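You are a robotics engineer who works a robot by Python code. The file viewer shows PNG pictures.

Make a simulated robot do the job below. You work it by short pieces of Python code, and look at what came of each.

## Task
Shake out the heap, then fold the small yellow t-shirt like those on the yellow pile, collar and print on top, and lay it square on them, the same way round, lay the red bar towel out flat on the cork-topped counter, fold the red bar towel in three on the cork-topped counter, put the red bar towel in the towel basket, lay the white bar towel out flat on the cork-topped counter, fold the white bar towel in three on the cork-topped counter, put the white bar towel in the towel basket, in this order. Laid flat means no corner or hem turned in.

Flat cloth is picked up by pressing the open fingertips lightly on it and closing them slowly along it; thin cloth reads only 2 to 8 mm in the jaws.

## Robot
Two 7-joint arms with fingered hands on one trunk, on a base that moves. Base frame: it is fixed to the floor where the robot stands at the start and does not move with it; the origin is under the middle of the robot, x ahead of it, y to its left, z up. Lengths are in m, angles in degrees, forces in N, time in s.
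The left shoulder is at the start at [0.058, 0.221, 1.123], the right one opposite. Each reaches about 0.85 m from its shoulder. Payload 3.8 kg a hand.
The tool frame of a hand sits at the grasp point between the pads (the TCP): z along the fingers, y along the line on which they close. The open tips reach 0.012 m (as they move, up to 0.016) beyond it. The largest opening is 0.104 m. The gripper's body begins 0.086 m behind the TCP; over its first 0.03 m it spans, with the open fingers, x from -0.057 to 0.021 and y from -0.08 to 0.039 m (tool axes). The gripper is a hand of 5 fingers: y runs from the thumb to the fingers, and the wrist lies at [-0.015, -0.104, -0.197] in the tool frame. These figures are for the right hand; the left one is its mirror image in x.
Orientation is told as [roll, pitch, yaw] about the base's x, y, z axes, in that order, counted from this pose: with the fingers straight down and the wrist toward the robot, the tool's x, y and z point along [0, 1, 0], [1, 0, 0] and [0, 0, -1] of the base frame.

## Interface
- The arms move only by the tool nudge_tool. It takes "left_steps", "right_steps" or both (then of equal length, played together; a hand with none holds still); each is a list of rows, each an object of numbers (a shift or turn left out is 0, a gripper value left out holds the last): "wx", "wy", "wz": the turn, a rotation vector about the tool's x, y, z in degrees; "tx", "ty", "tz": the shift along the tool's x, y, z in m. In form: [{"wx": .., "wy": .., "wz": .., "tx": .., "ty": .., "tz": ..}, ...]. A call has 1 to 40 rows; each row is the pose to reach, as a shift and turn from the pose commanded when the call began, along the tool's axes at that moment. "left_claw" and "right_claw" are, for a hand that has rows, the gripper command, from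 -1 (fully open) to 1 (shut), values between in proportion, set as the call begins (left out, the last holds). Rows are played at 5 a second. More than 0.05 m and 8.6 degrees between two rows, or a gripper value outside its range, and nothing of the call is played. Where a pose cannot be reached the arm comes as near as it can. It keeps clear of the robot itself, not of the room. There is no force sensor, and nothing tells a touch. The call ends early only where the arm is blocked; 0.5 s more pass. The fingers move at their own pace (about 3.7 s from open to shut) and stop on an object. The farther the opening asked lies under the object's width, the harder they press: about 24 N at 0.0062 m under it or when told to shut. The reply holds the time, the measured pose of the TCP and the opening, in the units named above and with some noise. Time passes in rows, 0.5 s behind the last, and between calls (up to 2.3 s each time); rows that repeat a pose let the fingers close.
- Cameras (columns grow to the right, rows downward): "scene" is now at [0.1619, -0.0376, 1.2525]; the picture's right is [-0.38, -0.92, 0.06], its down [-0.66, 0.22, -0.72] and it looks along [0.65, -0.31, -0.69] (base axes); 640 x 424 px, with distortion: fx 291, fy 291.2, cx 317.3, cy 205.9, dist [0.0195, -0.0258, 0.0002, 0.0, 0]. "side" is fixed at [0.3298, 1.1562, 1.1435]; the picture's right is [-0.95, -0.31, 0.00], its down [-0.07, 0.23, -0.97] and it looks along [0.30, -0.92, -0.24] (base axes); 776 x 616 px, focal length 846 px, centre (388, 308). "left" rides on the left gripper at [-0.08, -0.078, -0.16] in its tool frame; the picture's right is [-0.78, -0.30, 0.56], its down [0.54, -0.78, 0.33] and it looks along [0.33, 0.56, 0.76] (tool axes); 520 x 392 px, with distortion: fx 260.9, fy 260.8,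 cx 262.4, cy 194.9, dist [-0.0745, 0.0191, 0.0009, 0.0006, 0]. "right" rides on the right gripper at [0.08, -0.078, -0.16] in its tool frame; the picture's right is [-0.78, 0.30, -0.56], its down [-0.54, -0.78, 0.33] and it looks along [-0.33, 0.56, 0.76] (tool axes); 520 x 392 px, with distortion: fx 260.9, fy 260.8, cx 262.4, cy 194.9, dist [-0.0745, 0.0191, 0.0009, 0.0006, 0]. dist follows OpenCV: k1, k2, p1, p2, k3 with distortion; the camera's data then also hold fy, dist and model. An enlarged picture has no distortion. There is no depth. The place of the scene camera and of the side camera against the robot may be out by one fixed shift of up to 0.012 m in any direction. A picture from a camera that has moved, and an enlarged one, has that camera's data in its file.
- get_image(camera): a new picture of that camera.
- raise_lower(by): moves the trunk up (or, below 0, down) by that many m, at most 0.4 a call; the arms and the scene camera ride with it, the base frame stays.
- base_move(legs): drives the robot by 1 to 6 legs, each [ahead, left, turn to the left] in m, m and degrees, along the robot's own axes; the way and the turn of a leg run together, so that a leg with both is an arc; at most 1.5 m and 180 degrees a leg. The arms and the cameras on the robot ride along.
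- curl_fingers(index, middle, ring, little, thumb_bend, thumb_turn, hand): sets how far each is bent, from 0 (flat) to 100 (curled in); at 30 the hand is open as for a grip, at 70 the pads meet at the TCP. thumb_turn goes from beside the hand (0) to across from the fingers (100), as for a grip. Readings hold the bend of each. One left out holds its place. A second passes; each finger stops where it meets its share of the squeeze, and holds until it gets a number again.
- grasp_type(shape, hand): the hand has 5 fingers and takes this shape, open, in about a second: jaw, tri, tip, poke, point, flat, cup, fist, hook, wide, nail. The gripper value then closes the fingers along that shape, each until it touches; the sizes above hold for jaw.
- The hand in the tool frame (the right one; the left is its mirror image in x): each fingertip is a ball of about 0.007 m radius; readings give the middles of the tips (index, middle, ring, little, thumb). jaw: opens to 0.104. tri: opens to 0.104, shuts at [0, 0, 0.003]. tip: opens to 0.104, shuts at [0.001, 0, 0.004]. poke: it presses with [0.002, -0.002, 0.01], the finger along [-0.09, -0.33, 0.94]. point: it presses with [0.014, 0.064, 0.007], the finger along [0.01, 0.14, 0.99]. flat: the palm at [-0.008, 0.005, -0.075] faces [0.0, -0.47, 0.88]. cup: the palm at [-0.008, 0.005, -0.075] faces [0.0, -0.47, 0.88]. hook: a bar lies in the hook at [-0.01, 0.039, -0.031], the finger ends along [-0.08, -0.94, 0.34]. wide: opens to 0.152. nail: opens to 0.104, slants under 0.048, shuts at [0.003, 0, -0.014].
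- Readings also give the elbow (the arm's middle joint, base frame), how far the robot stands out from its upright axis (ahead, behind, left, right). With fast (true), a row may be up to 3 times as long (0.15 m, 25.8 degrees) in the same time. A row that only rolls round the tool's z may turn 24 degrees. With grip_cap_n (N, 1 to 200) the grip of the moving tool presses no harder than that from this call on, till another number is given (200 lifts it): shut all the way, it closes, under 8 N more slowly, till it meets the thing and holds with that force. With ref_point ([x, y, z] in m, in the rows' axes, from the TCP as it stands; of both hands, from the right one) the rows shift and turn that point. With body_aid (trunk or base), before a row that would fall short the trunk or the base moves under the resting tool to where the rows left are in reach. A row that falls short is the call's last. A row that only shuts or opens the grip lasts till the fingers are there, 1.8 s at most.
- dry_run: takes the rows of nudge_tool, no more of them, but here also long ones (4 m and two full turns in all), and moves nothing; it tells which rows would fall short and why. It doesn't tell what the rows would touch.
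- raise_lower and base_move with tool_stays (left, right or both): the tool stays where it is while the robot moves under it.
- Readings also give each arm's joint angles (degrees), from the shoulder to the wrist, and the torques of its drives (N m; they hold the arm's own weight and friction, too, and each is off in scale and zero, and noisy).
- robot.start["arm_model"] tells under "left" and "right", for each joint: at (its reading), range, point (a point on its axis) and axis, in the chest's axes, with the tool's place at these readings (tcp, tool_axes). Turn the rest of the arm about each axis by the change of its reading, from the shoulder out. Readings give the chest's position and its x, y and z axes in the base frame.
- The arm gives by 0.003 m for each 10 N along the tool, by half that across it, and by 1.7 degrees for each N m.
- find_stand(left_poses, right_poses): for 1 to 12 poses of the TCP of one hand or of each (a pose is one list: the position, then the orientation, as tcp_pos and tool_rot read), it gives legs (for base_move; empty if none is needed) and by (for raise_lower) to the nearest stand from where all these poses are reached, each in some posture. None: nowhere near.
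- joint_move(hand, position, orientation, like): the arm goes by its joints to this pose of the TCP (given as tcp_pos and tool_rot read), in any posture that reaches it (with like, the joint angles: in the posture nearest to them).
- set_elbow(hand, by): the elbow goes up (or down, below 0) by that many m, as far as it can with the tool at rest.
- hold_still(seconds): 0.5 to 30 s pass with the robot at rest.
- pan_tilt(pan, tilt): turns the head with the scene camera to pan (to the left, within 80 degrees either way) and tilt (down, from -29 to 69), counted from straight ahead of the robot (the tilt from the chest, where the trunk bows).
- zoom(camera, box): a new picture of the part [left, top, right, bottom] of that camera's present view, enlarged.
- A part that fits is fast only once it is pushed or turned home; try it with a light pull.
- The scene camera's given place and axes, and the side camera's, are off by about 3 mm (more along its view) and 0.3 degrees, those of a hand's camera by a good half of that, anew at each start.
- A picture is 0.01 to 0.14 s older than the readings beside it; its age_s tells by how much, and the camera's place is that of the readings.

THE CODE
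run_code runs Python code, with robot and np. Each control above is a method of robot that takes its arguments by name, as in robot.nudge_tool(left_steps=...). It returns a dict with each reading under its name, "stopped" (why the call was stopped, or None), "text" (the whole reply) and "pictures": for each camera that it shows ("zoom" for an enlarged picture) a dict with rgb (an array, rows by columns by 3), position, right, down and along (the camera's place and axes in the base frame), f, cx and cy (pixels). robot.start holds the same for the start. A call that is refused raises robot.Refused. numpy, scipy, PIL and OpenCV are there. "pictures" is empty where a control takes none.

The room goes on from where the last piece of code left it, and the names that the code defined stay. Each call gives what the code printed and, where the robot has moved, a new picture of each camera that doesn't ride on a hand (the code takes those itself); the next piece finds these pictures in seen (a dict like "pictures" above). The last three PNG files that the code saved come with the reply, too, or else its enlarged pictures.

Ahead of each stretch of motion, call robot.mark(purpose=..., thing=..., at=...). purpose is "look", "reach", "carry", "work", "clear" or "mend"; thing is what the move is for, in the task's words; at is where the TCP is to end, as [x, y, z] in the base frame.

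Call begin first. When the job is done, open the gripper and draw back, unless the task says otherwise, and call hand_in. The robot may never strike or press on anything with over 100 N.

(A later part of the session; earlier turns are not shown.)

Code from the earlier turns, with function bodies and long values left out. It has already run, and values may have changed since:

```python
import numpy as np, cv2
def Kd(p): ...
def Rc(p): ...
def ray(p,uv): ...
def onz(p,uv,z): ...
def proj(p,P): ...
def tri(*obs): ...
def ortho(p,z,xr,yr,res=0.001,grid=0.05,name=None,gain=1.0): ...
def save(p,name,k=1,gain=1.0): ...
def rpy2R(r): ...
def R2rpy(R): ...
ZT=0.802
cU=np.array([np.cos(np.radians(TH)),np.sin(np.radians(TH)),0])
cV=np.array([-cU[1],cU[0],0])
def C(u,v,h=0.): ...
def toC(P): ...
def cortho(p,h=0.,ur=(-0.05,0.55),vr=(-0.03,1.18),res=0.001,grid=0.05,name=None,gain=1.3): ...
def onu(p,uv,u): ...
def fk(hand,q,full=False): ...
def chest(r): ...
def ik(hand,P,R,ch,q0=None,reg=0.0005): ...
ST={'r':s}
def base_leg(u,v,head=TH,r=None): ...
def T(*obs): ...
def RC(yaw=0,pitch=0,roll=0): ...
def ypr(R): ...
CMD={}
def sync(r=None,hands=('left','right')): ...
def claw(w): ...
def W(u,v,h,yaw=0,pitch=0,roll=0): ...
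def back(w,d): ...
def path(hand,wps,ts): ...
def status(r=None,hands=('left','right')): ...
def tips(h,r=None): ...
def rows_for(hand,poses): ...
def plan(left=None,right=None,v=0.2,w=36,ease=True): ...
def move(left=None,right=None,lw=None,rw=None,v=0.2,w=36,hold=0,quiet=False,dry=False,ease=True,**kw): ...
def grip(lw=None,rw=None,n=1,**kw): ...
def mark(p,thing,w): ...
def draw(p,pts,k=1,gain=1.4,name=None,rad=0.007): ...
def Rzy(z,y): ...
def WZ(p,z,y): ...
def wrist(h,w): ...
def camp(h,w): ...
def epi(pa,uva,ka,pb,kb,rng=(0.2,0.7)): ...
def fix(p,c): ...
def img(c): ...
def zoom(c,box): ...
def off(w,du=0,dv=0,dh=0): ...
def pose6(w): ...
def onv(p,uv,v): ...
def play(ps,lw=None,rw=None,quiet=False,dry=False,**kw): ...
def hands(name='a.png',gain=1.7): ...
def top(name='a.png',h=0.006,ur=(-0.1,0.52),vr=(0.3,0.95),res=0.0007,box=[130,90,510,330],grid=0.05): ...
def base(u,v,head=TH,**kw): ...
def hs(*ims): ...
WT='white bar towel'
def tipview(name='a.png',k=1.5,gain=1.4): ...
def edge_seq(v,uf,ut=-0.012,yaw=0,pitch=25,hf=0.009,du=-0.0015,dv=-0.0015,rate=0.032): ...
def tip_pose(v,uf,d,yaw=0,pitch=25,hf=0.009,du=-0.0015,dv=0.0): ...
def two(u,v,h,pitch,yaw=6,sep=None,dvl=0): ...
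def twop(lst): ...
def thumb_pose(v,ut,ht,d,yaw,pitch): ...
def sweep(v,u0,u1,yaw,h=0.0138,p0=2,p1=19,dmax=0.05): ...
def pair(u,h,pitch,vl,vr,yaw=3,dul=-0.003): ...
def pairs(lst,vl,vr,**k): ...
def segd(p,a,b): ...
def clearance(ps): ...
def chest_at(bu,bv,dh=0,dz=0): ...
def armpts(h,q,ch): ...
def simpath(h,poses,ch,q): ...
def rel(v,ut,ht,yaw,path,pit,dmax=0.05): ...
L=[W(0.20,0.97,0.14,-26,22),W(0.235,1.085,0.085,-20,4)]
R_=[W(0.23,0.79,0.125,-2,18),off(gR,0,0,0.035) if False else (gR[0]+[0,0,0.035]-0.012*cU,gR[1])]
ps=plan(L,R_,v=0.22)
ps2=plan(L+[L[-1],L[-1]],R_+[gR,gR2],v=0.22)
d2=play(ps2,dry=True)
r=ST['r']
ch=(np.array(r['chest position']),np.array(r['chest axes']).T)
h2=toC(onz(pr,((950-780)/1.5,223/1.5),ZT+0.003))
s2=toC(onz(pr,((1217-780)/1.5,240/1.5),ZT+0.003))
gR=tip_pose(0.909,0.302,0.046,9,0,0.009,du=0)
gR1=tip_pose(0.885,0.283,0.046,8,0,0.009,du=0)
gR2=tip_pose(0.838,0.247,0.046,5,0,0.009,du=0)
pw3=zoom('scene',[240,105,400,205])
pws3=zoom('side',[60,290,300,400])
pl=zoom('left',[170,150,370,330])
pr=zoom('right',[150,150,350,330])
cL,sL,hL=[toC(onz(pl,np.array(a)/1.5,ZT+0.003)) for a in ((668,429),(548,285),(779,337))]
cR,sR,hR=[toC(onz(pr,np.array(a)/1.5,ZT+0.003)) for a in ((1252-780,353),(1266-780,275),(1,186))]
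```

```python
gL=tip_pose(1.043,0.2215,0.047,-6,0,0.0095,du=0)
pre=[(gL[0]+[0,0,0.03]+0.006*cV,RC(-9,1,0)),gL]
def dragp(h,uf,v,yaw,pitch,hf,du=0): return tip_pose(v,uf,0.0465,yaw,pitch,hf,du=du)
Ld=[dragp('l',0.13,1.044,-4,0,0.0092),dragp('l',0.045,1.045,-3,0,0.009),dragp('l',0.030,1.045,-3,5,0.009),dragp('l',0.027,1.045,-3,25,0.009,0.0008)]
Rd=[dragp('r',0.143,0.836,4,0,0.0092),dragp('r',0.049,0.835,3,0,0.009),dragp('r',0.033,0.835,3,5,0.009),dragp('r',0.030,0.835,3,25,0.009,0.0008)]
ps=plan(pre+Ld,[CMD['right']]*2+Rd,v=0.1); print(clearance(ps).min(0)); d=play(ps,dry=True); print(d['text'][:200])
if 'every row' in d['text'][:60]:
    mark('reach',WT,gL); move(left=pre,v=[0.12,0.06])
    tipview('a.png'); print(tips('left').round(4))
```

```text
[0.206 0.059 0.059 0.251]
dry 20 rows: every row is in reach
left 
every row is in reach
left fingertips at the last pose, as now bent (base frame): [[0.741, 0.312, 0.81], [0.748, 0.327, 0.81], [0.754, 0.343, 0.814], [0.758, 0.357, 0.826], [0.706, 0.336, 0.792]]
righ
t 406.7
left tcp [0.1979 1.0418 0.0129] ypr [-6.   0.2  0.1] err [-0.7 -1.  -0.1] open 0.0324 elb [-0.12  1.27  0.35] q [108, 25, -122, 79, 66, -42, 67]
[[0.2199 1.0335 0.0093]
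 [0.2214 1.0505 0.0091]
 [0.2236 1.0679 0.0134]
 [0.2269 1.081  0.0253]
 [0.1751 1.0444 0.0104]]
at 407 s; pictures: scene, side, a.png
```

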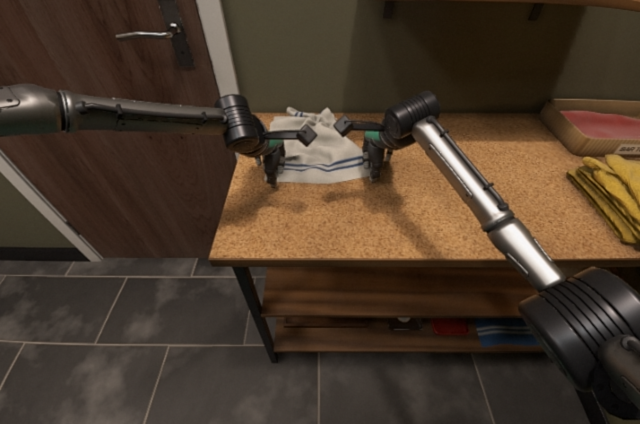

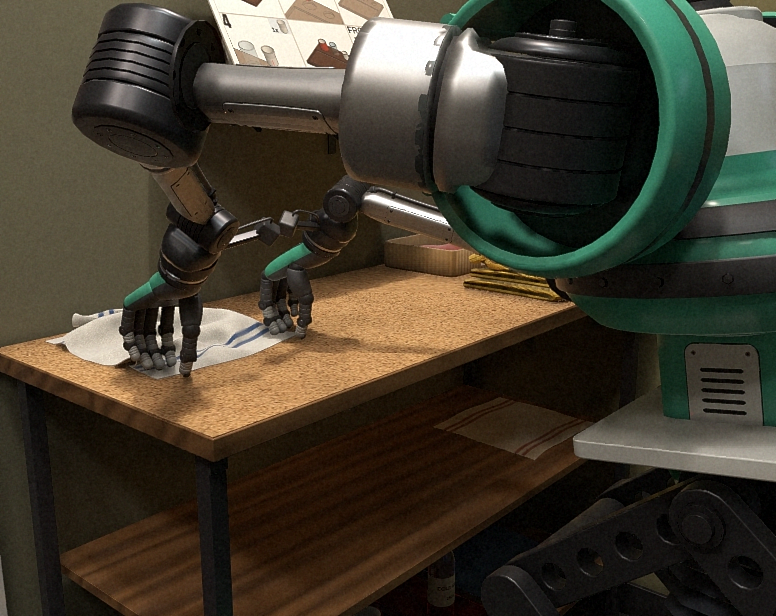

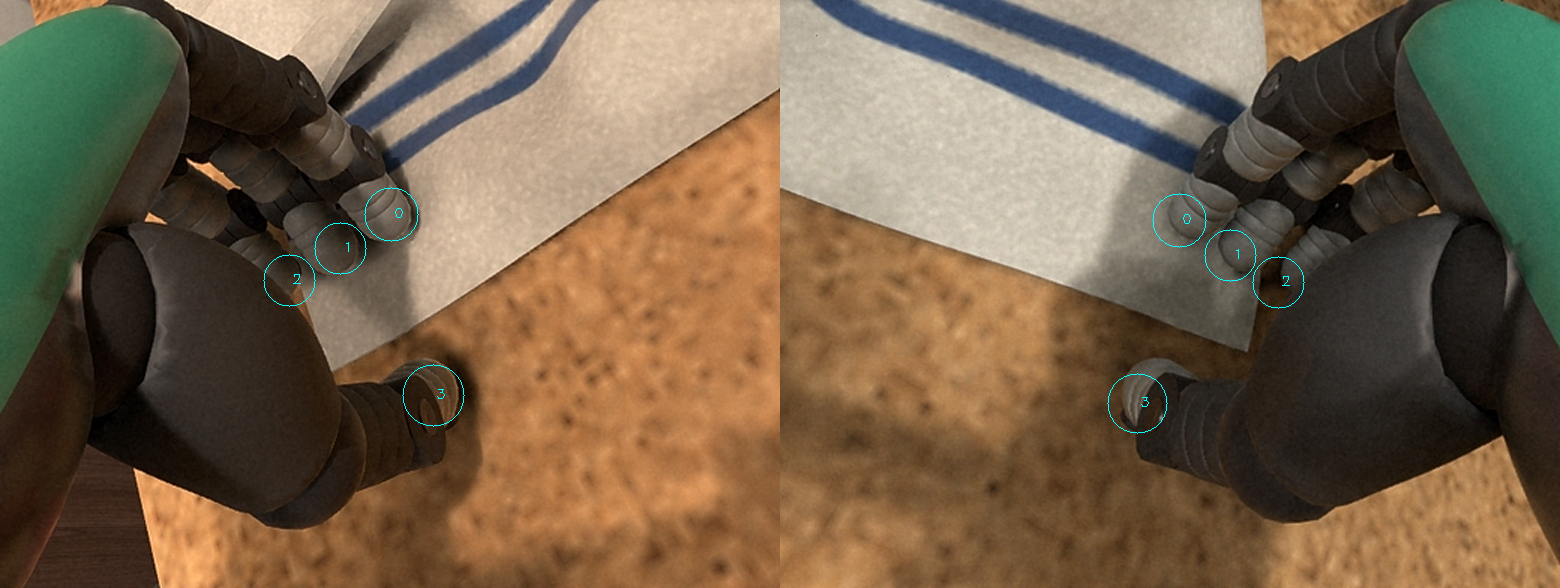

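```python
gL=tip_pose(1.043,0.2215,0.047,-6,0,0.0075,du=0)
play({'left':[gL]})
zoomL=zoom('left',[200,200,330,310]); save(zoomL,'a.png',1.5,1.5)
print(tips('left').round(4), ST['r']['left_joint torques'])
```

```text
t 407.4
left tcp [0.1983 1.0419 0.0116] ypr [-6.1  0.2  0.1] err [-0.3 -1.1  0.6] open 0.0324 elb [-0.12  1.27  0.35] q [108, 25, -122, 79, 65, -42, 67]
[[0.2203 1.0335 0.008 ]
 [0.2218 1.0505 0.0078]
 [0.2241 1.0679 0.0121]
 [0.2273 1.081  0.024 ]
 [0.1755 1.0445 0.0091]] [16.71, -0.14, 6.59, -2.49, -0.4, 0.28, 0.06]
at 407 s; pictures: scene, side, a.png
```

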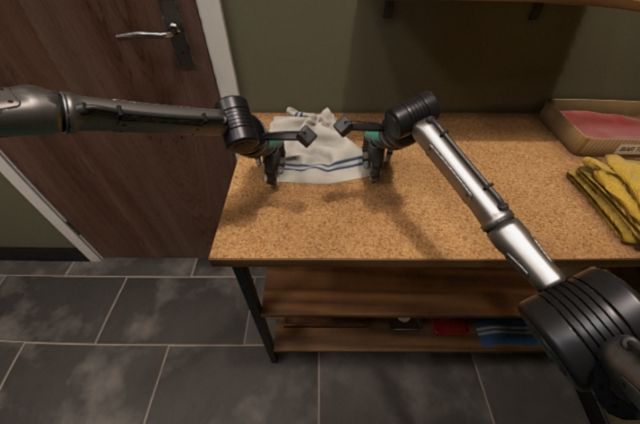

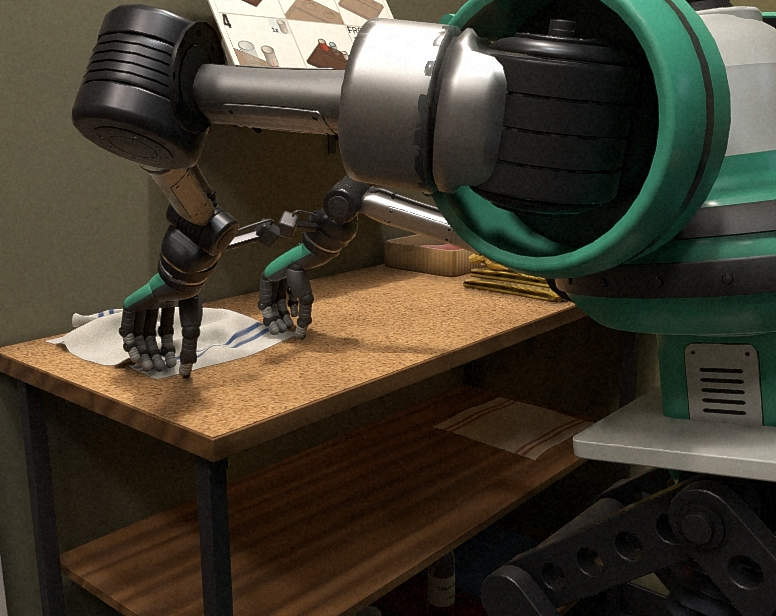

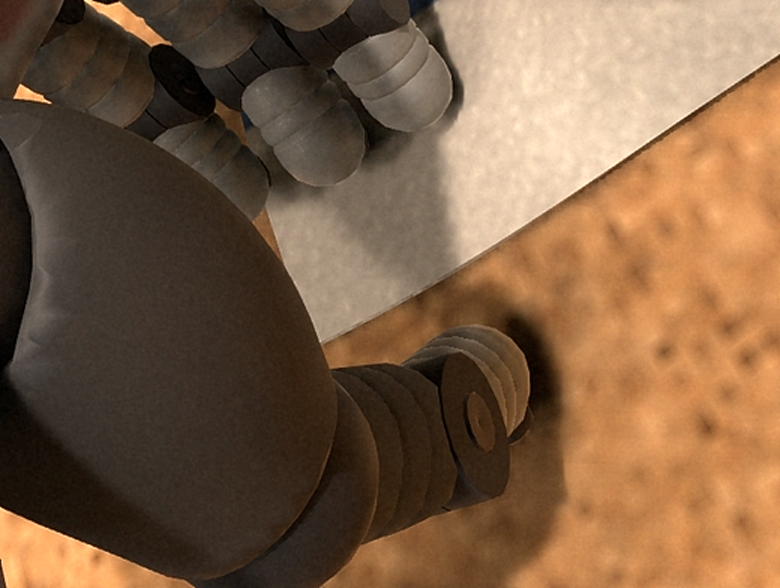

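```python
Ld=[dragp('l',0.205,1.043,-6,0,0.0068),dragp('l',0.125,1.044,-5,0,0.0072),dragp('l',0.045,1.045,-4,0,0.0076),dragp('l',0.032,1.045,-4,2,0.0077)]
Rd=[dragp('r',0.228,0.8378,5,0,0.009),dragp('r',0.138,0.836,4,0,0.009),dragp('r',0.049,0.835,4,0,0.009),dragp('r',0.036,0.835,4,2,0.009)]
ps=plan(Ld,Rd,v=0.09); print(clearance(ps).min(0)); d=play(ps,dry=True); print(d['text'][:60])
if 'every row' in d['text'][:60]:
    mark('work',WT,Ld[-1]); play(ps)
    tipview('a.png'); print(tips('left').round(4)); print(tips('right').round(4))
    save(zoom('scene',[200,100,440,280]),'b.png',1.5,1.3)
```

```text
[0.207 0.061 0.061 0.254]
dry 13 rows: every row is in reach
left 
every row is in reach
left fingertips at the last pose, as n
t 410.5
left tcp [0.0087 1.0443 0.0113] ypr [-3.9  2.2 -0.1] err [-0.2 -0.6  0.9] open 0.0322 elb [-0.16  1.35  0.36] q [114, 41, -127, 126, 38, -62, 102]
right tcp [0.0136 0.8341 0.0128] ypr [3.8 2.1 0.2] err [ 0.5 -1.2  1.1] open 0.0315 elb [-0.3   0.58  0.09] q [26, 34, -34, 127, 14, -87, 42]
[[ 0.0306  1.0363  0.0072]
 [ 0.0321  1.0539  0.0082]
 [ 0.0335  1.0713  0.0125]
 [ 0.0359  1.0846  0.0244]
 [-0.014   1.0461  0.008 ]]
[[ 0.0354  0.8414  0.0105]
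 [ 0.0362  0.8248  0.0107]
 [ 0.0382  0.8083  0.0136]
 [ 0.0407  0.7933  0.0262]
 [-0.0097  0.8322  0.0093]]
at 411 s; pictures: scene, side, a.png, b.png
```

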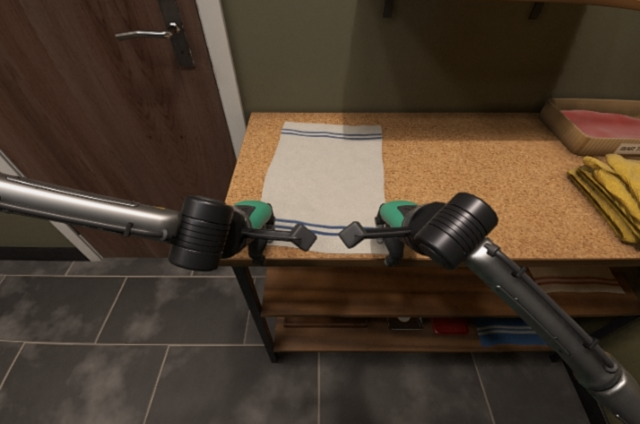

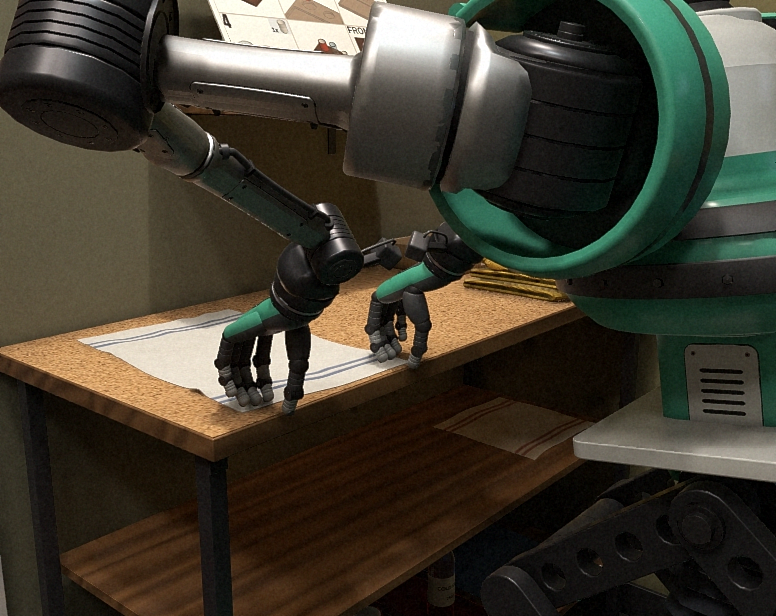

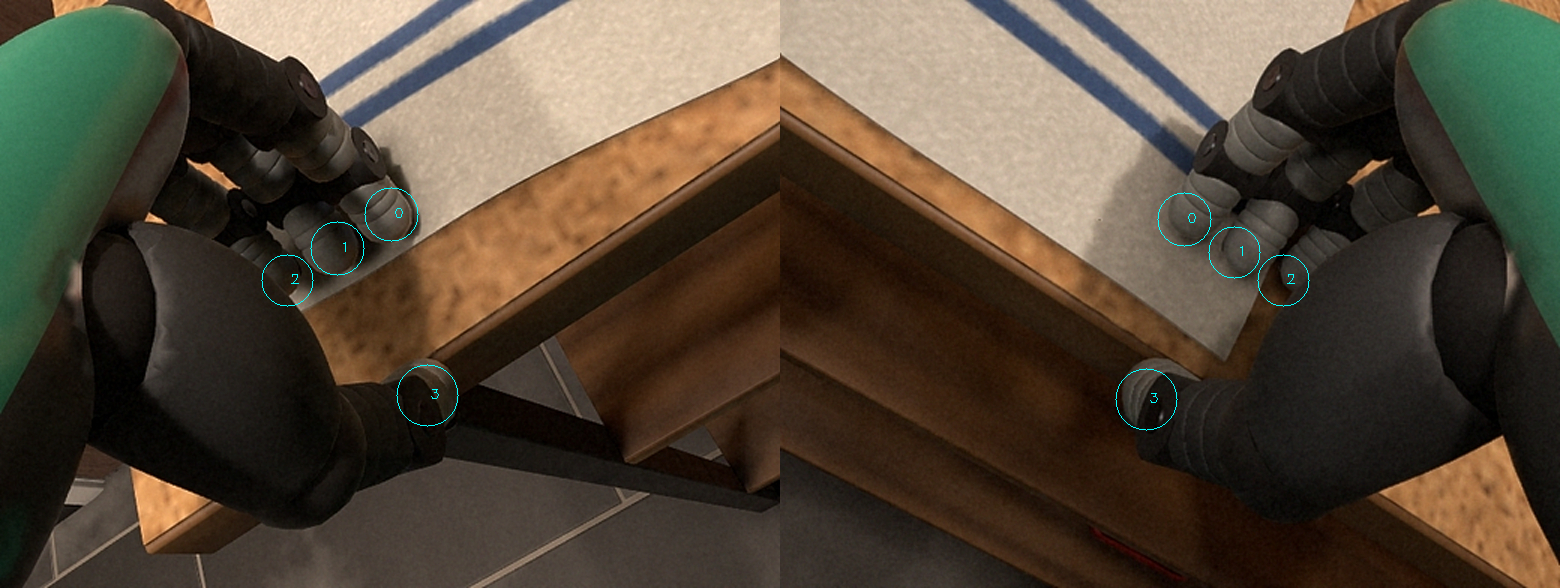

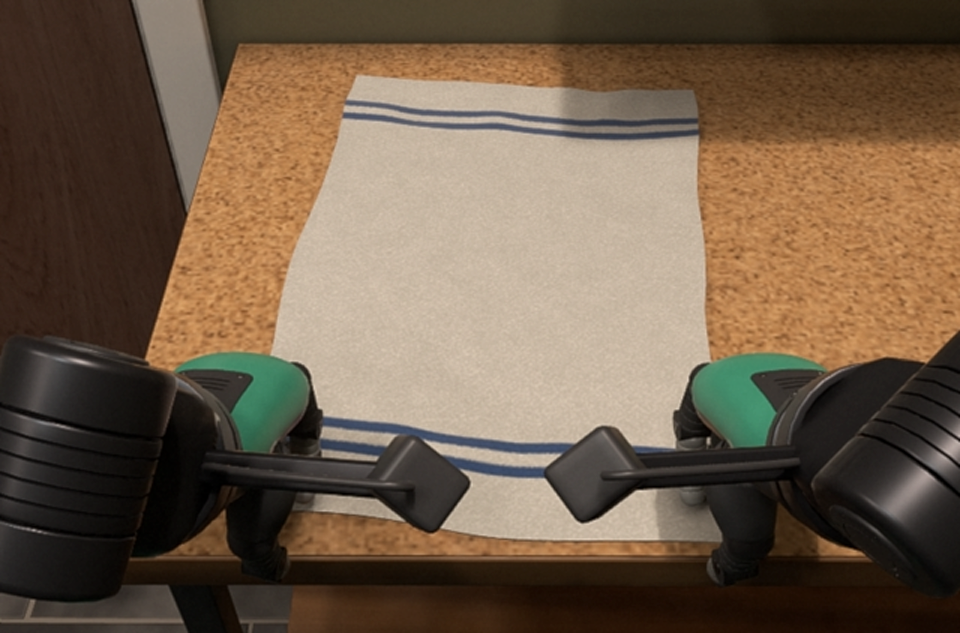

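```python
p=zoom('scene',[200,100,440,280]); cortho(p,0.003,ur=(-0.04,0.52),vr=(0.74,1.17),res=0.0006,grid=0.05,name='a.png',gain=1.2)
for nm,a in (('FL',(357,75)),('FR',(694,90))): print(nm,toC(onz(p,np.array(a)/1.5,ZT+0.003)))
pl=zoom('left',[170,150,370,330]); pr=zoom('right',[150,150,350,330])
print('L hem',[toC(onz(pl,np.array(a)/1.5,ZT+0.003)) for a in ((301,308),(420,243),(520,183),(779,58))],'edge',toC(onz(pl,np.array((600,250))/1.5,ZT)))
print('R hem',[toC(onz(pr,np.array(a)/1.5,ZT+0.003)) for a in ((1226-780,361),(1100-780,278),(1,56),(1262-780,275))],'edge',toC(onz(pr,np.array((1000-780,262))/1.5,ZT)))
save(zoom('side',[60,290,440,430]),'b.png',1.6,1.2)
```

```text
FL [0.4499 1.0475 0.003 ]
FR [0.4283 0.7798 0.003 ]
L hem [array([0.0236, 1.0698, 0.003 ]), array([0.0188, 1.0324, 0.003 ]), array([0.0164, 1.0039, 0.003 ]), array([0.0055, 0.9456, 0.003 ])] edge [-0.0065  0.9969  0.    ]
R hem [array([0.0091, 0.8161, 0.003 ]), array([0.0087, 0.8544, 0.003 ]), array([0.01  , 0.9358, 0.003 ]), array([0.0355, 0.8146, 0.003 ])] edge [0.     0.8756 0.    ]
at 411 s; pictures: a.png, b.png
```

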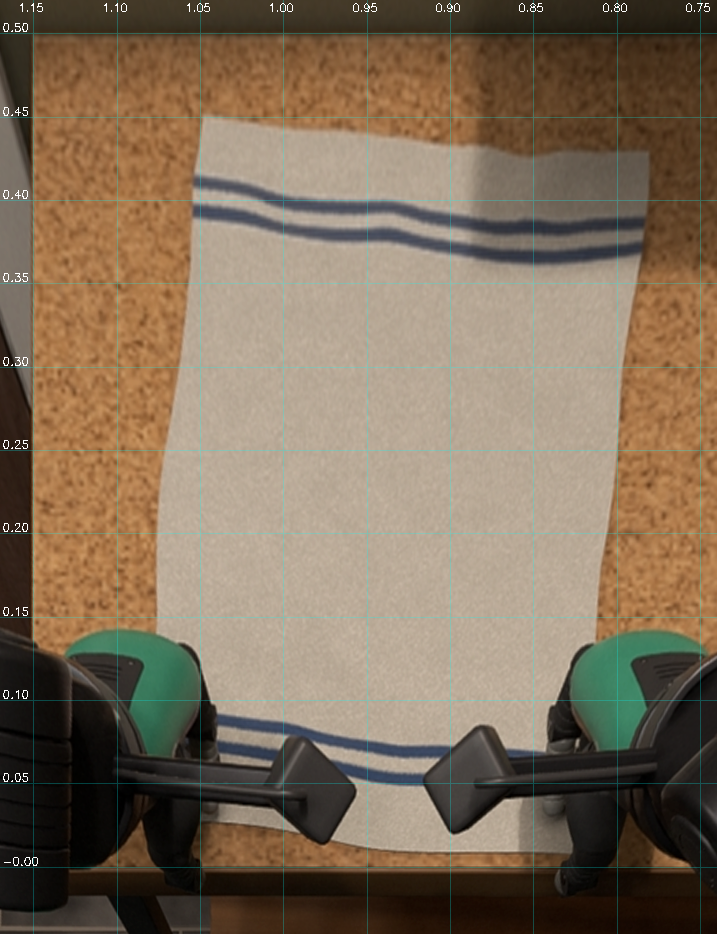

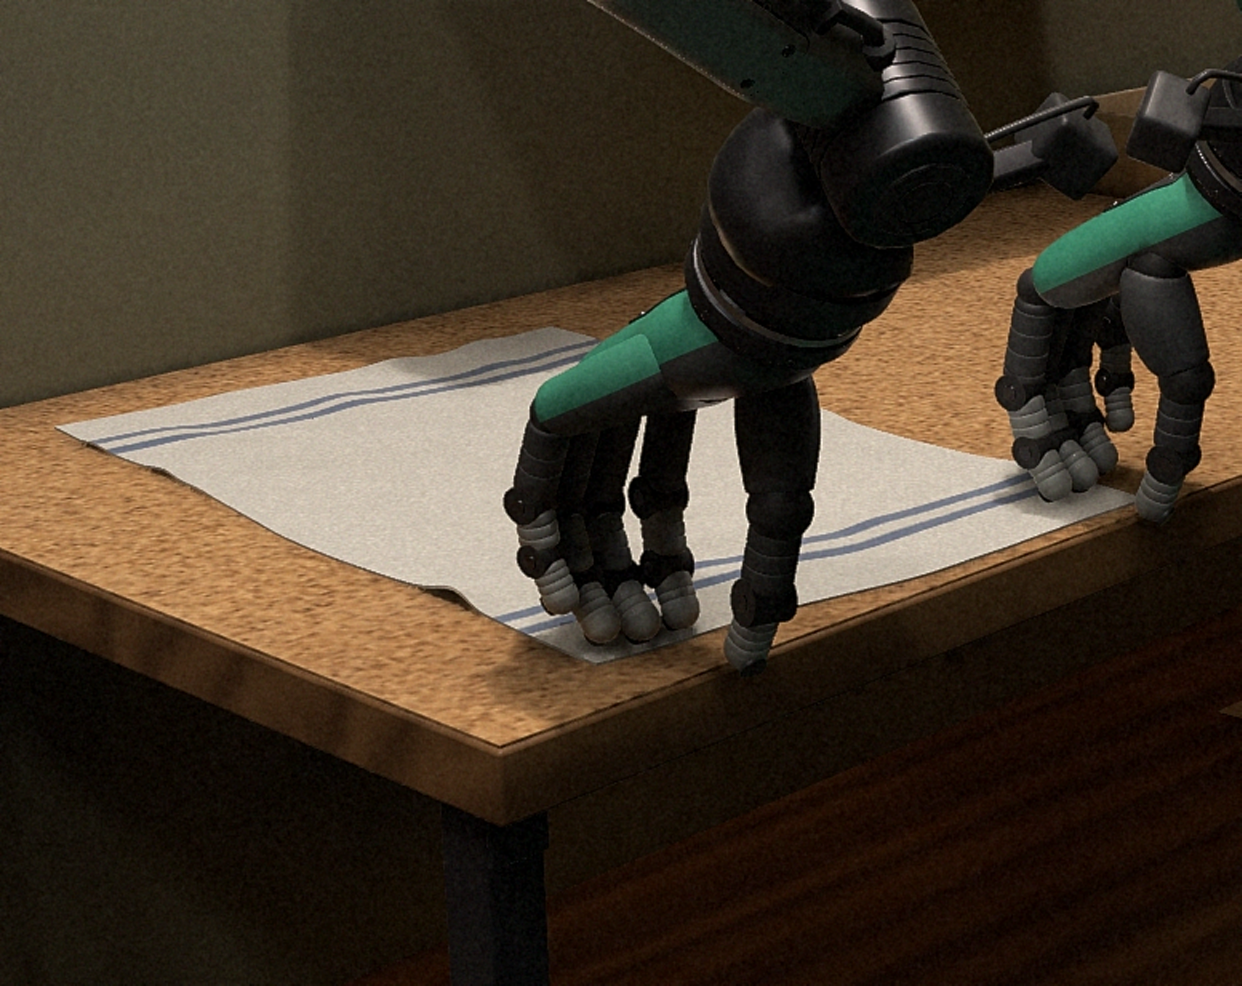

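```python
gl,opl,sql=edge_seq(1.048,0.056,ut=-0.019,yaw=-4,pitch=25,hf=0.0075,du=0.0008,dv=0)
gr,opr,sqr=edge_seq(0.837,0.045,ut=-0.012,yaw=4,pitch=25,hf=0.009,du=0.0008,dv=0)
print(toC(gl[0]),opl,len(sql),toC(gr[0]),opr,len(sqr))
up=lambda g,dz,du=0:(g[0]+[0,0,dz]+du*cU,g[1])
L=[up(CMD['left'],0.02),(up(gl,0.05)[0],RC(-4,17,0))]; R_=[up(CMD['right'],0.02),(up(gr,0.05)[0],RC(4,17,0))]
ps=plan(L,R_,v=0.09); d=play(ps,dry=True); print(d['text'][:60])
if 'every row' in d['text'][:60]:
    mark('clear',WT,L[-1]); play(ps,lw=opl,rw=opr)
    mark('reach',WT,gl); r=base(-0.53,0.945,tool_stays='both')
    p=top('a.png',0.003,ur=(-0.04,0.52),vr=(0.72,1.17),res=0.0007,box=[220,80,440,260]); tipview('b.png')
```

```text
[ 0.0178  1.048  -0.0069] 0.06745541915392105 13 [ 0.0158  0.837  -0.0012] 0.04754611855698 10
dry 5 rows: every row is in reach
left 
every row is in reach
left fingertips at the last pose, as n
t 412.2
left tcp [0.0182 1.0465 0.0434] ypr [-4.  16.9  0.1] err [-0.2 -1.5  0.3] open 0.0688 elb [-0.17  1.36  0.35] q [111, 45, -126, 133, 18, -71, 108]
right tcp [0.0159 0.8365 0.0484] ypr [ 3.8 17.  -0.1] err [-0.1 -0.5 -0.4] open 0.0478 elb [-0.33  0.57  0.09] q [20, 38, -35, 136, 0, -78, 47]
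leg [-0.0747, -0.0068, 0.1] stopped None base [-0.5272  0.9453] -23.0
left tcp [0.0182 1.0476 0.0438] ypr [-3.9 16.8  0.1] err [0. 0. 0.] open 0.0688 elb [-0.24  1.35  0.35] q [111, 42, -124, 119, 23, -60, 103]
right tcp [0.0164 0.8368 0.0485] ypr [ 3.9 17.  -0.2] err [0. 0. 0.] open 0.0478 elb [-0.35  0.59  0.09] q [31, 32, -36, 120, 5, -75, 43]
at 415 s; pictures: scene, side, a.png, b.png
```

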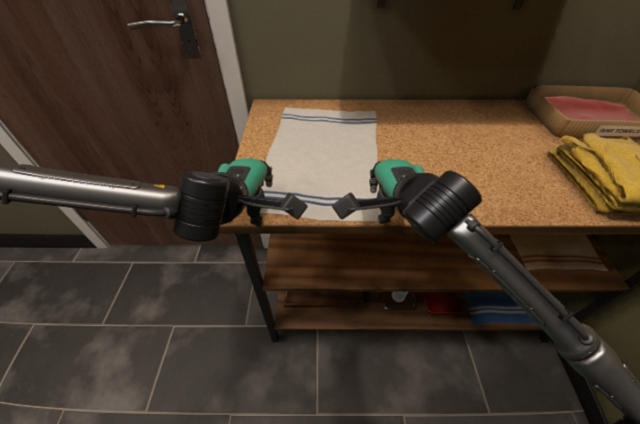

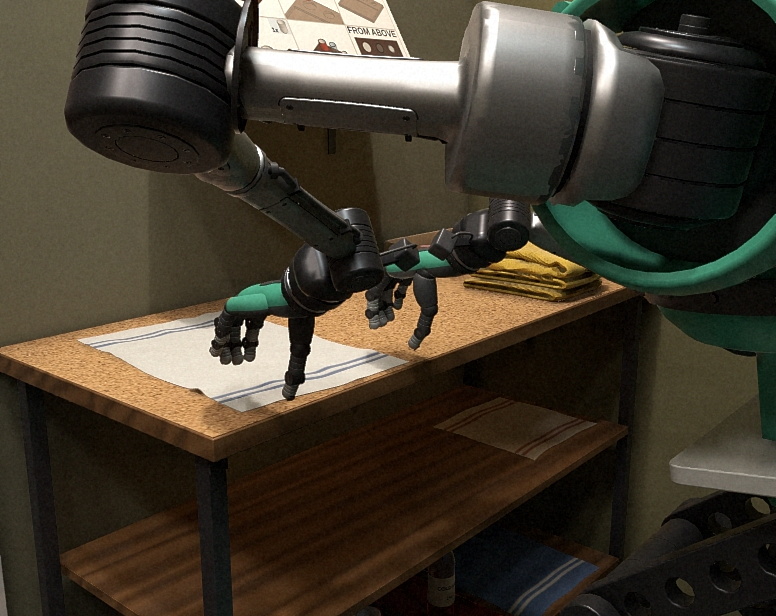

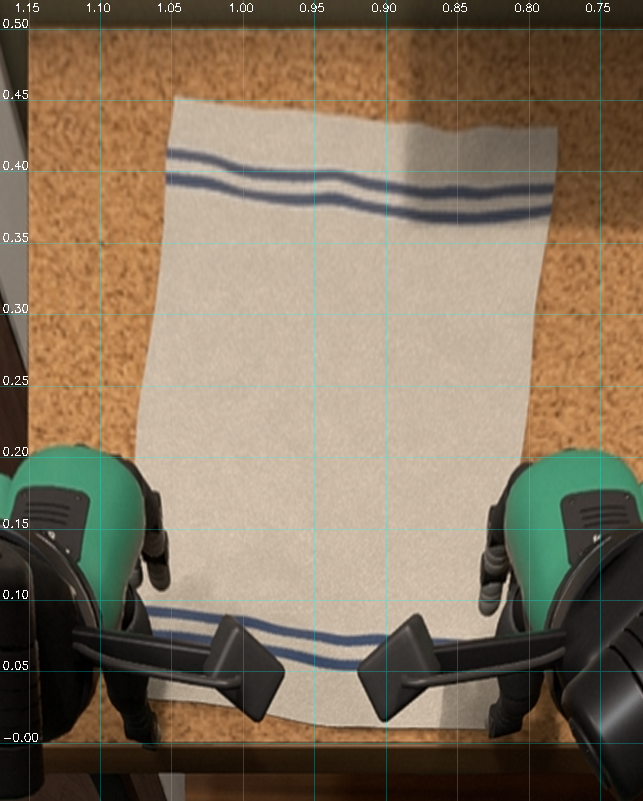

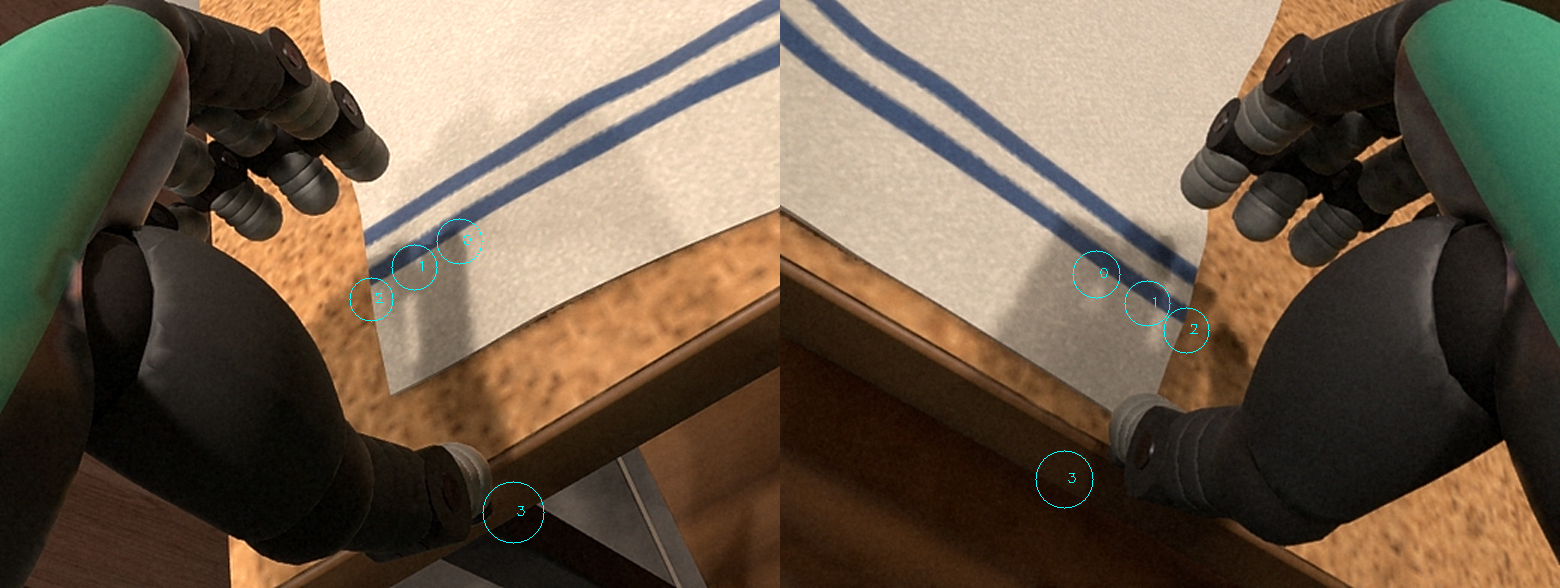

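```python
save(zoom('side',[60,295,300,425]),'a.png',1.6,1.2)
pl=zoom('left',[170,150,370,330]); pr=zoom('right',[150,150,350,330])
print('L hem',[toC(onz(pl,np.array(a)/1.5,ZT+0.003)) for a in ((391,395),(490,345),(370,283))],'edge',toC(onz(pl,np.array((600,405))/1.5,ZT-0.002)))
print('R hem',[toC(onz(pr,np.array(a)/1.5,ZT+0.003)) for a in ((1050-780,368),(1160-780,392),(1185-780,322))],'edge',toC(onz(pr,np.array((1000-780,392))/1.5,ZT-0.002)))
print(tips('left').round(4)); print(tips('right').round(4))
```

```text
L hem [array([0.0241, 1.0741, 0.003 ]), array([0.0206, 1.0418, 0.003 ]), array([0.0643, 1.0722, 0.003 ])] edge [-0.0062  1.0232 -0.002 ]
R hem [array([0.0119, 0.8481, 0.003 ]), array([0.0237, 0.8156, 0.003 ]), array([0.0502, 0.8134, 0.003 ])] edge [ 0.0021  0.8561 -0.002 ]
[[ 0.0578  1.0396  0.0515]
 [ 0.0594  1.0563  0.0519]
 [ 0.0585  1.0733  0.0561]
 [ 0.0584  1.0862  0.0671]
 [-0.0208  1.0505  0.0285]]
[[ 0.0465  0.8456  0.0535]
 [ 0.048   0.8275  0.0541]
 [ 0.048   0.8124  0.058 ]
 [ 0.0468  0.7948  0.07  ]
 [-0.0119  0.8346  0.037 ]]
at 415 s; pictures: a.png
```

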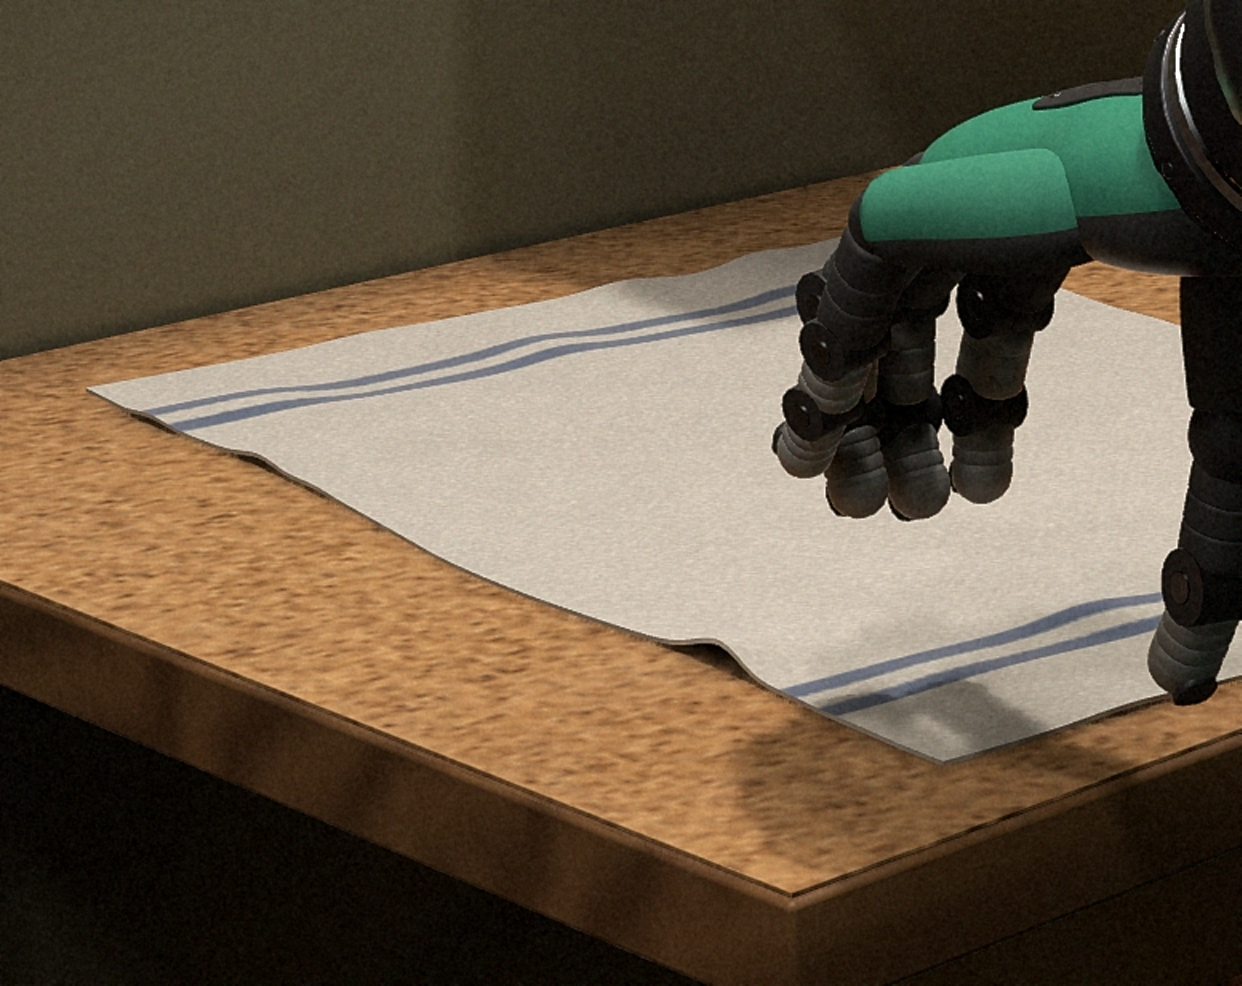

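```python
gl,opl,sql=edge_seq(1.049,0.056,ut=-0.0185,yaw=-4,pitch=25,hf=0.0075,du=0.0008,dv=0)
gr,opr,sqr=edge_seq(0.8375,0.046,ut=-0.011,yaw=4,pitch=25,hf=0.009,du=0.0008,dv=0)
ps=plan([gl],[gr],v=0.06); d=play(ps,dry=True); print(d['text'][:60])
if 'every row' in d['text'][:60]:
    mark('reach',WT,gl); play(ps)
    tipview('b.png'); print(tips('left').round(4)); print(tips('right').round(4))
```

```text
dry 6 rows: every row is in reach
left 
every row is in reach
left fingertips at the last pose, as n
t 416.4
left tcp [ 0.0177  1.049  -0.0056] ypr [-4.1 25.3  0.2] err [-0.3  0.2  1.1] open 0.0695 elb [-0.24  1.35  0.3 ] q [98, 42, -123, 116, 1, -65, 112]
right tcp [1.680e-02 8.371e-01 6.000e-04] ypr [ 4.  25.2 -0.2] err [-0.1 -0.3  1.8] open 0.0483 elb [-0.39  0.58  0.08] q [22, 33, -38, 118, -10, -60, 50]
[[ 0.0557  1.041   0.0079]
 [ 0.0583  1.0577  0.0093]
 [ 0.0559  1.0748  0.0123]
 [ 0.0542  1.0878  0.023 ]
 [-0.0186  1.0518 -0.0265]]
[[ 0.0458  0.8459  0.0099]
 [ 0.0482  0.8284  0.0102]
 [ 0.0468  0.8127  0.0143]
 [ 0.0439  0.7949  0.0258]
 [-0.0095  0.835  -0.0148]]
at 416 s; pictures: scene, side, b.png
```

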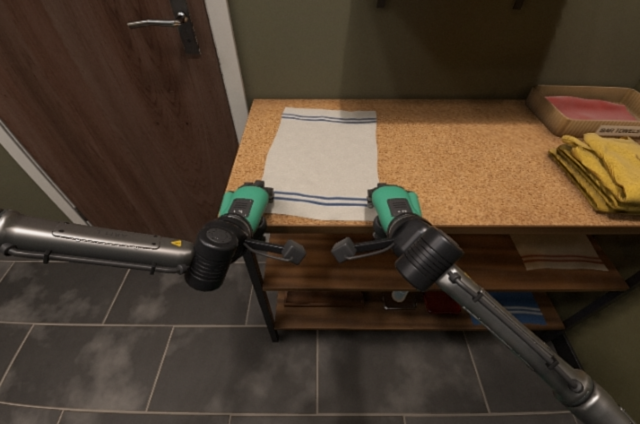

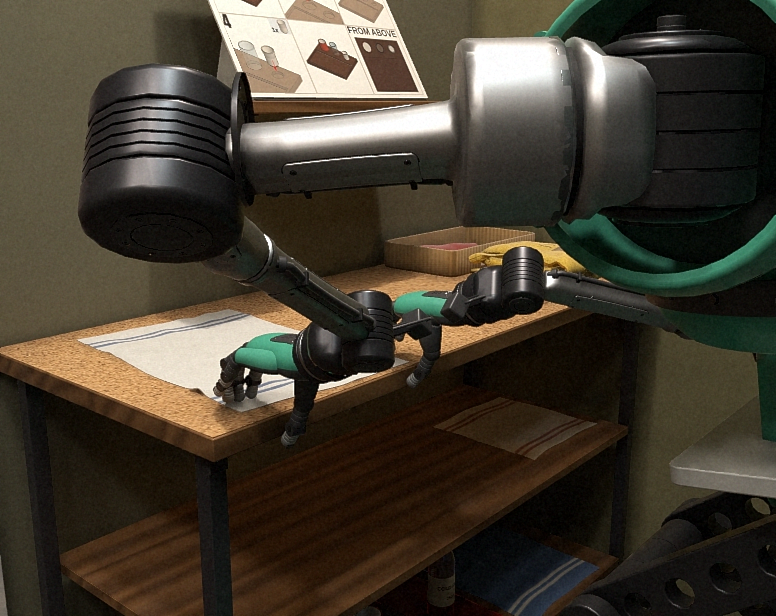

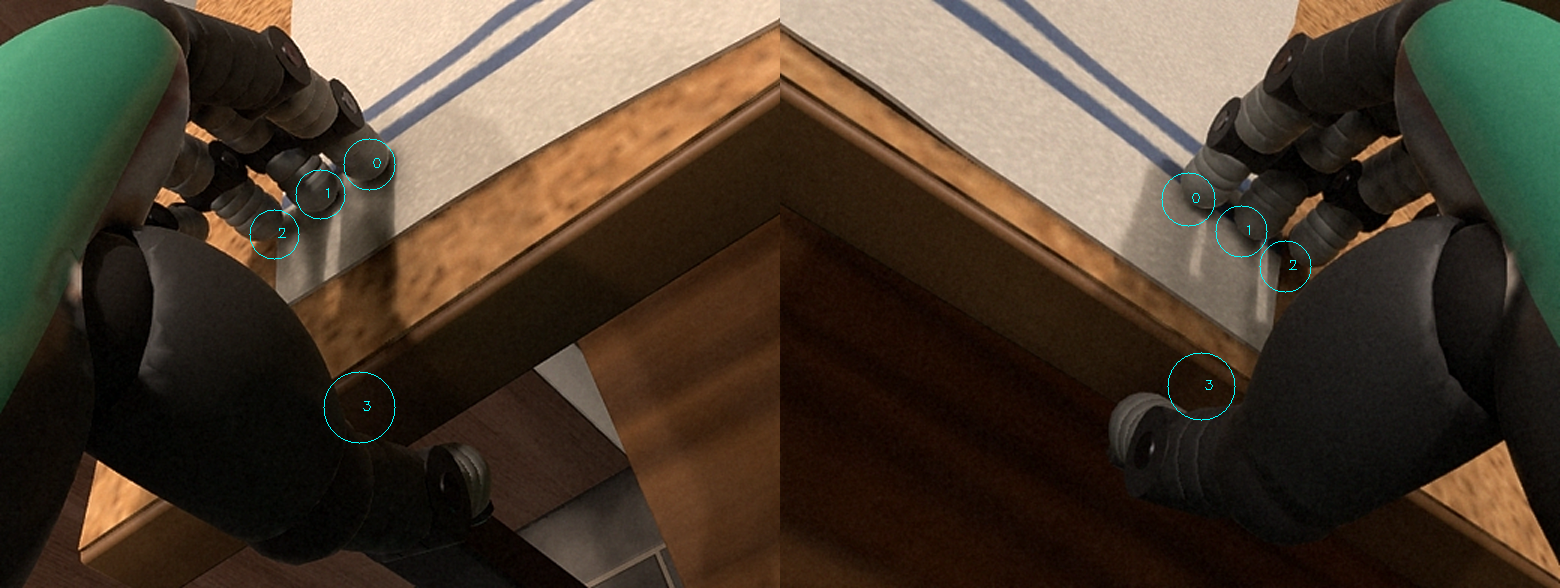

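```python
gl,opl,sql=edge_seq(1.049,0.056,ut=-0.0185,yaw=-4,pitch=25,hf=0.0068,du=0.0008,dv=0)
n=max(len(sql),len(sqr)); ps={'left':sql+[sql[-1]]*(n-len(sql)),'right':sqr+[sqr[-1]]*(n-len(sqr))}
d=play(ps,dry=True); print(d['text'][:60])
if 'every row' in d['text'][:60]:
    play(ps,lw=0,rw=0)
    hands('b.png'); p=top('a.png',0.003,ur=(-0.06,0.52),vr=(0.72,1.17),res=0.0007,box=[220,80,440,260])
    print(tips('left').round(4)); print(tips('right').round(4))
```

```text
dry 13 rows: every row is in reach
left 
every row is in reach
left fingertips at the last pose, as n
t 419.5
left tcp [-0.0138  1.0487  0.0114] ypr [-4.2 25.3  0.1] err [-0.  -0.4  2.8] open 0.0 elb [-0.25  1.36  0.3 ] q [99, 45, -123, 124, 1, -70, 110]
right tcp [-0.0071  0.8375  0.0122] ypr [ 4.  25.  -0.2] err [-0.6  0.3  1.4] open 0.0 elb [-0.4   0.58  0.08] q [19, 34, -37, 124, -11, -63, 50]
[[-0.0066  1.0409  0.0101]
 [-0.0031  1.059   0.0091]
 [-0.0132  1.0752  0.0108]
 [ 0.0233  1.0886  0.0406]
 [-0.0206  1.0491  0.0035]]
[[-0.0016  0.845   0.0091]
 [-0.002   0.8272  0.0091]
 [-0.0054  0.8099  0.0113]
 [-0.0092  0.7953  0.0229]
 [-0.0101  0.8367  0.0079]]
at 421 s; pictures: scene, side, b.png, a.png
```

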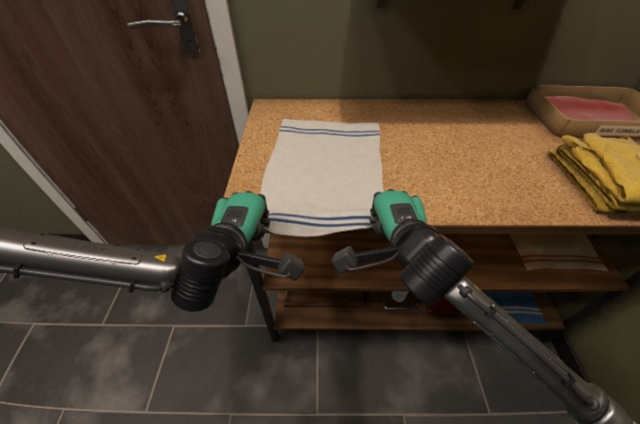

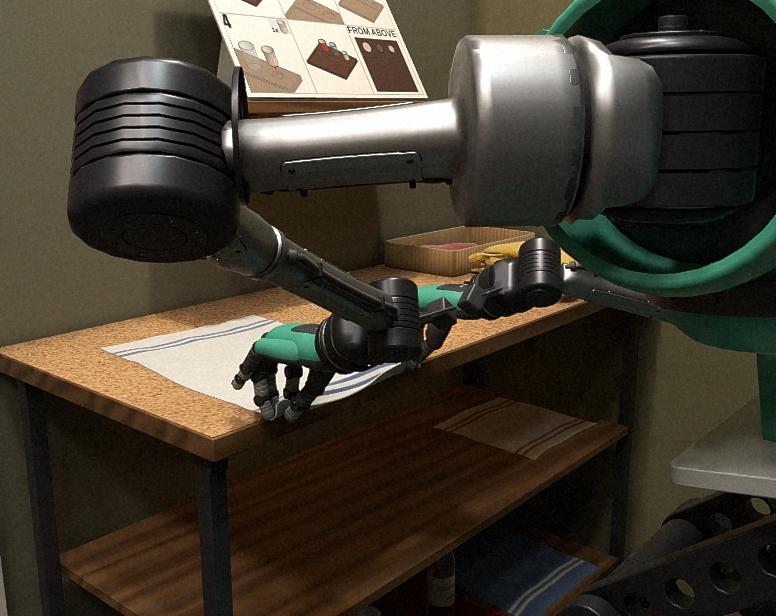

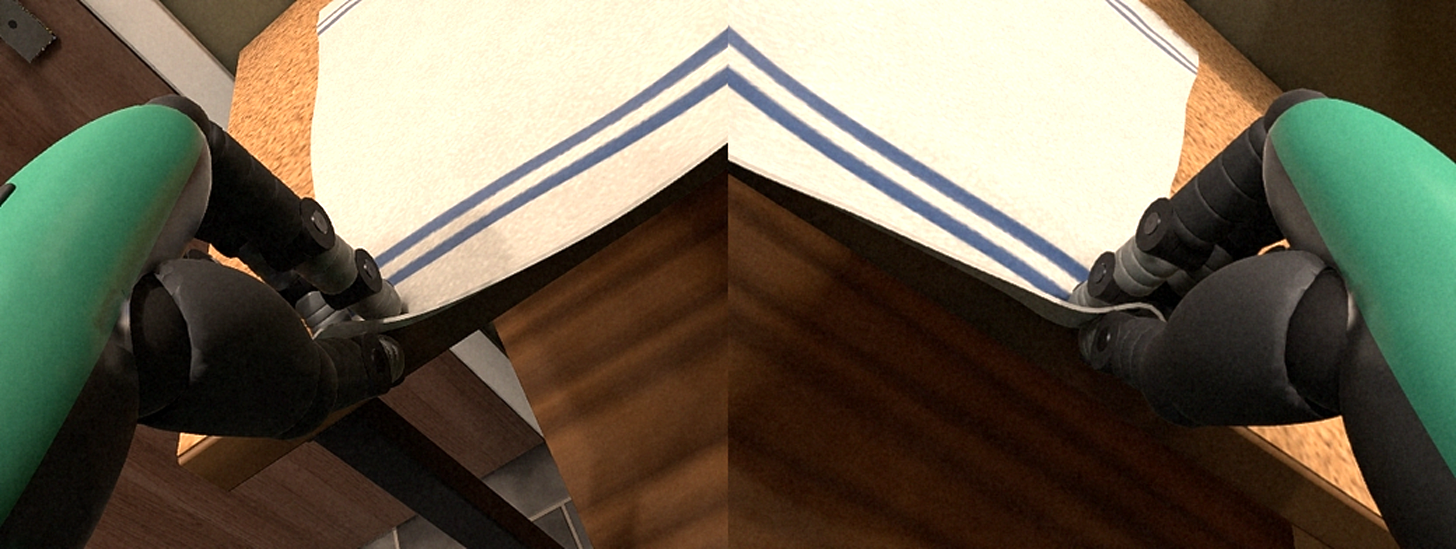

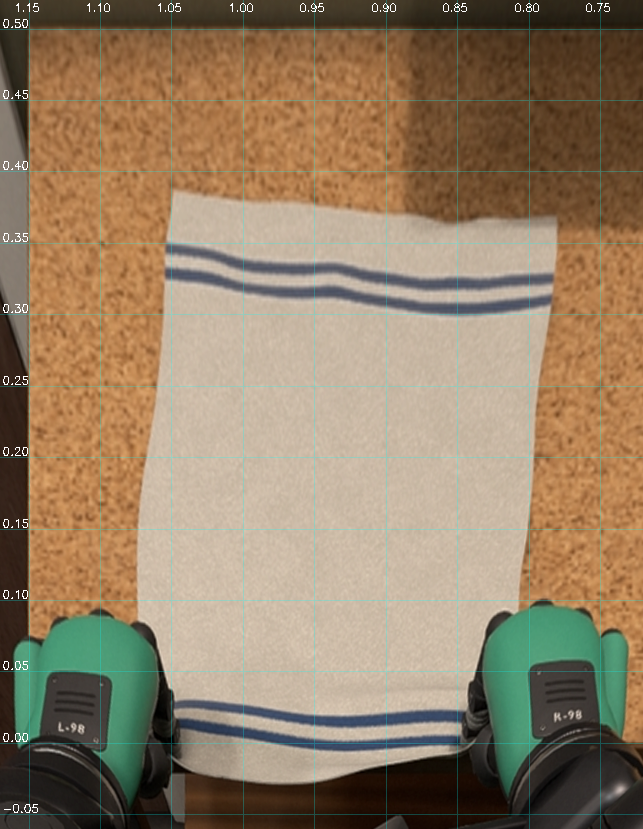

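```python
L=[W(-0.022,1.0505,0.055,-4,19),W(-0.046,1.053,0.118,-4,10)]
R_=[W(-0.015,0.8395,0.055,4,19),W(-0.039,0.842,0.118,4,10)]
ps=plan(L,R_,v=0.1); print(clearance(ps).min(0)); d=play(ps,dry=True); print(d['text'][:60])
if 'every row' in d['text'][:60]:
    mark('work',WT,L[-1]); play(ps)
    hands('b.png',1.2); p=top('a.png',0.003,ur=(-0.06,0.42),vr=(0.72,1.17),res=0.0006,box=[220,80,440,260]); save(zoom('side',[90,240,470,450]),'c.png',1.3,1.2)
```

```text
[0.211 0.066 0.066 0.26 ]
dry 7 rows: every row is in reach
left 
every row is in reach
left fingertips at the last pose, as n
t 425.5
left tcp [-0.0462  1.0533  0.1177] ypr [-4.1  9.9 -0.1] err [-0.1  0.3 -0.3] open 0.0 elb [-0.28  1.38  0.37] q [118, 52, -114, 133, 43, -68, 90]
right tcp [-0.0393  0.8419  0.1175] ypr [ 4.2  9.8 -0.3] err [-0.3 -0.  -0.5] open 0.0 elb [-0.33  0.6   0.1 ] q [37, 29, -32, 131, 14, -97, 40]
at 426 s; pictures: scene, side, b.png, a.png, c.png
```

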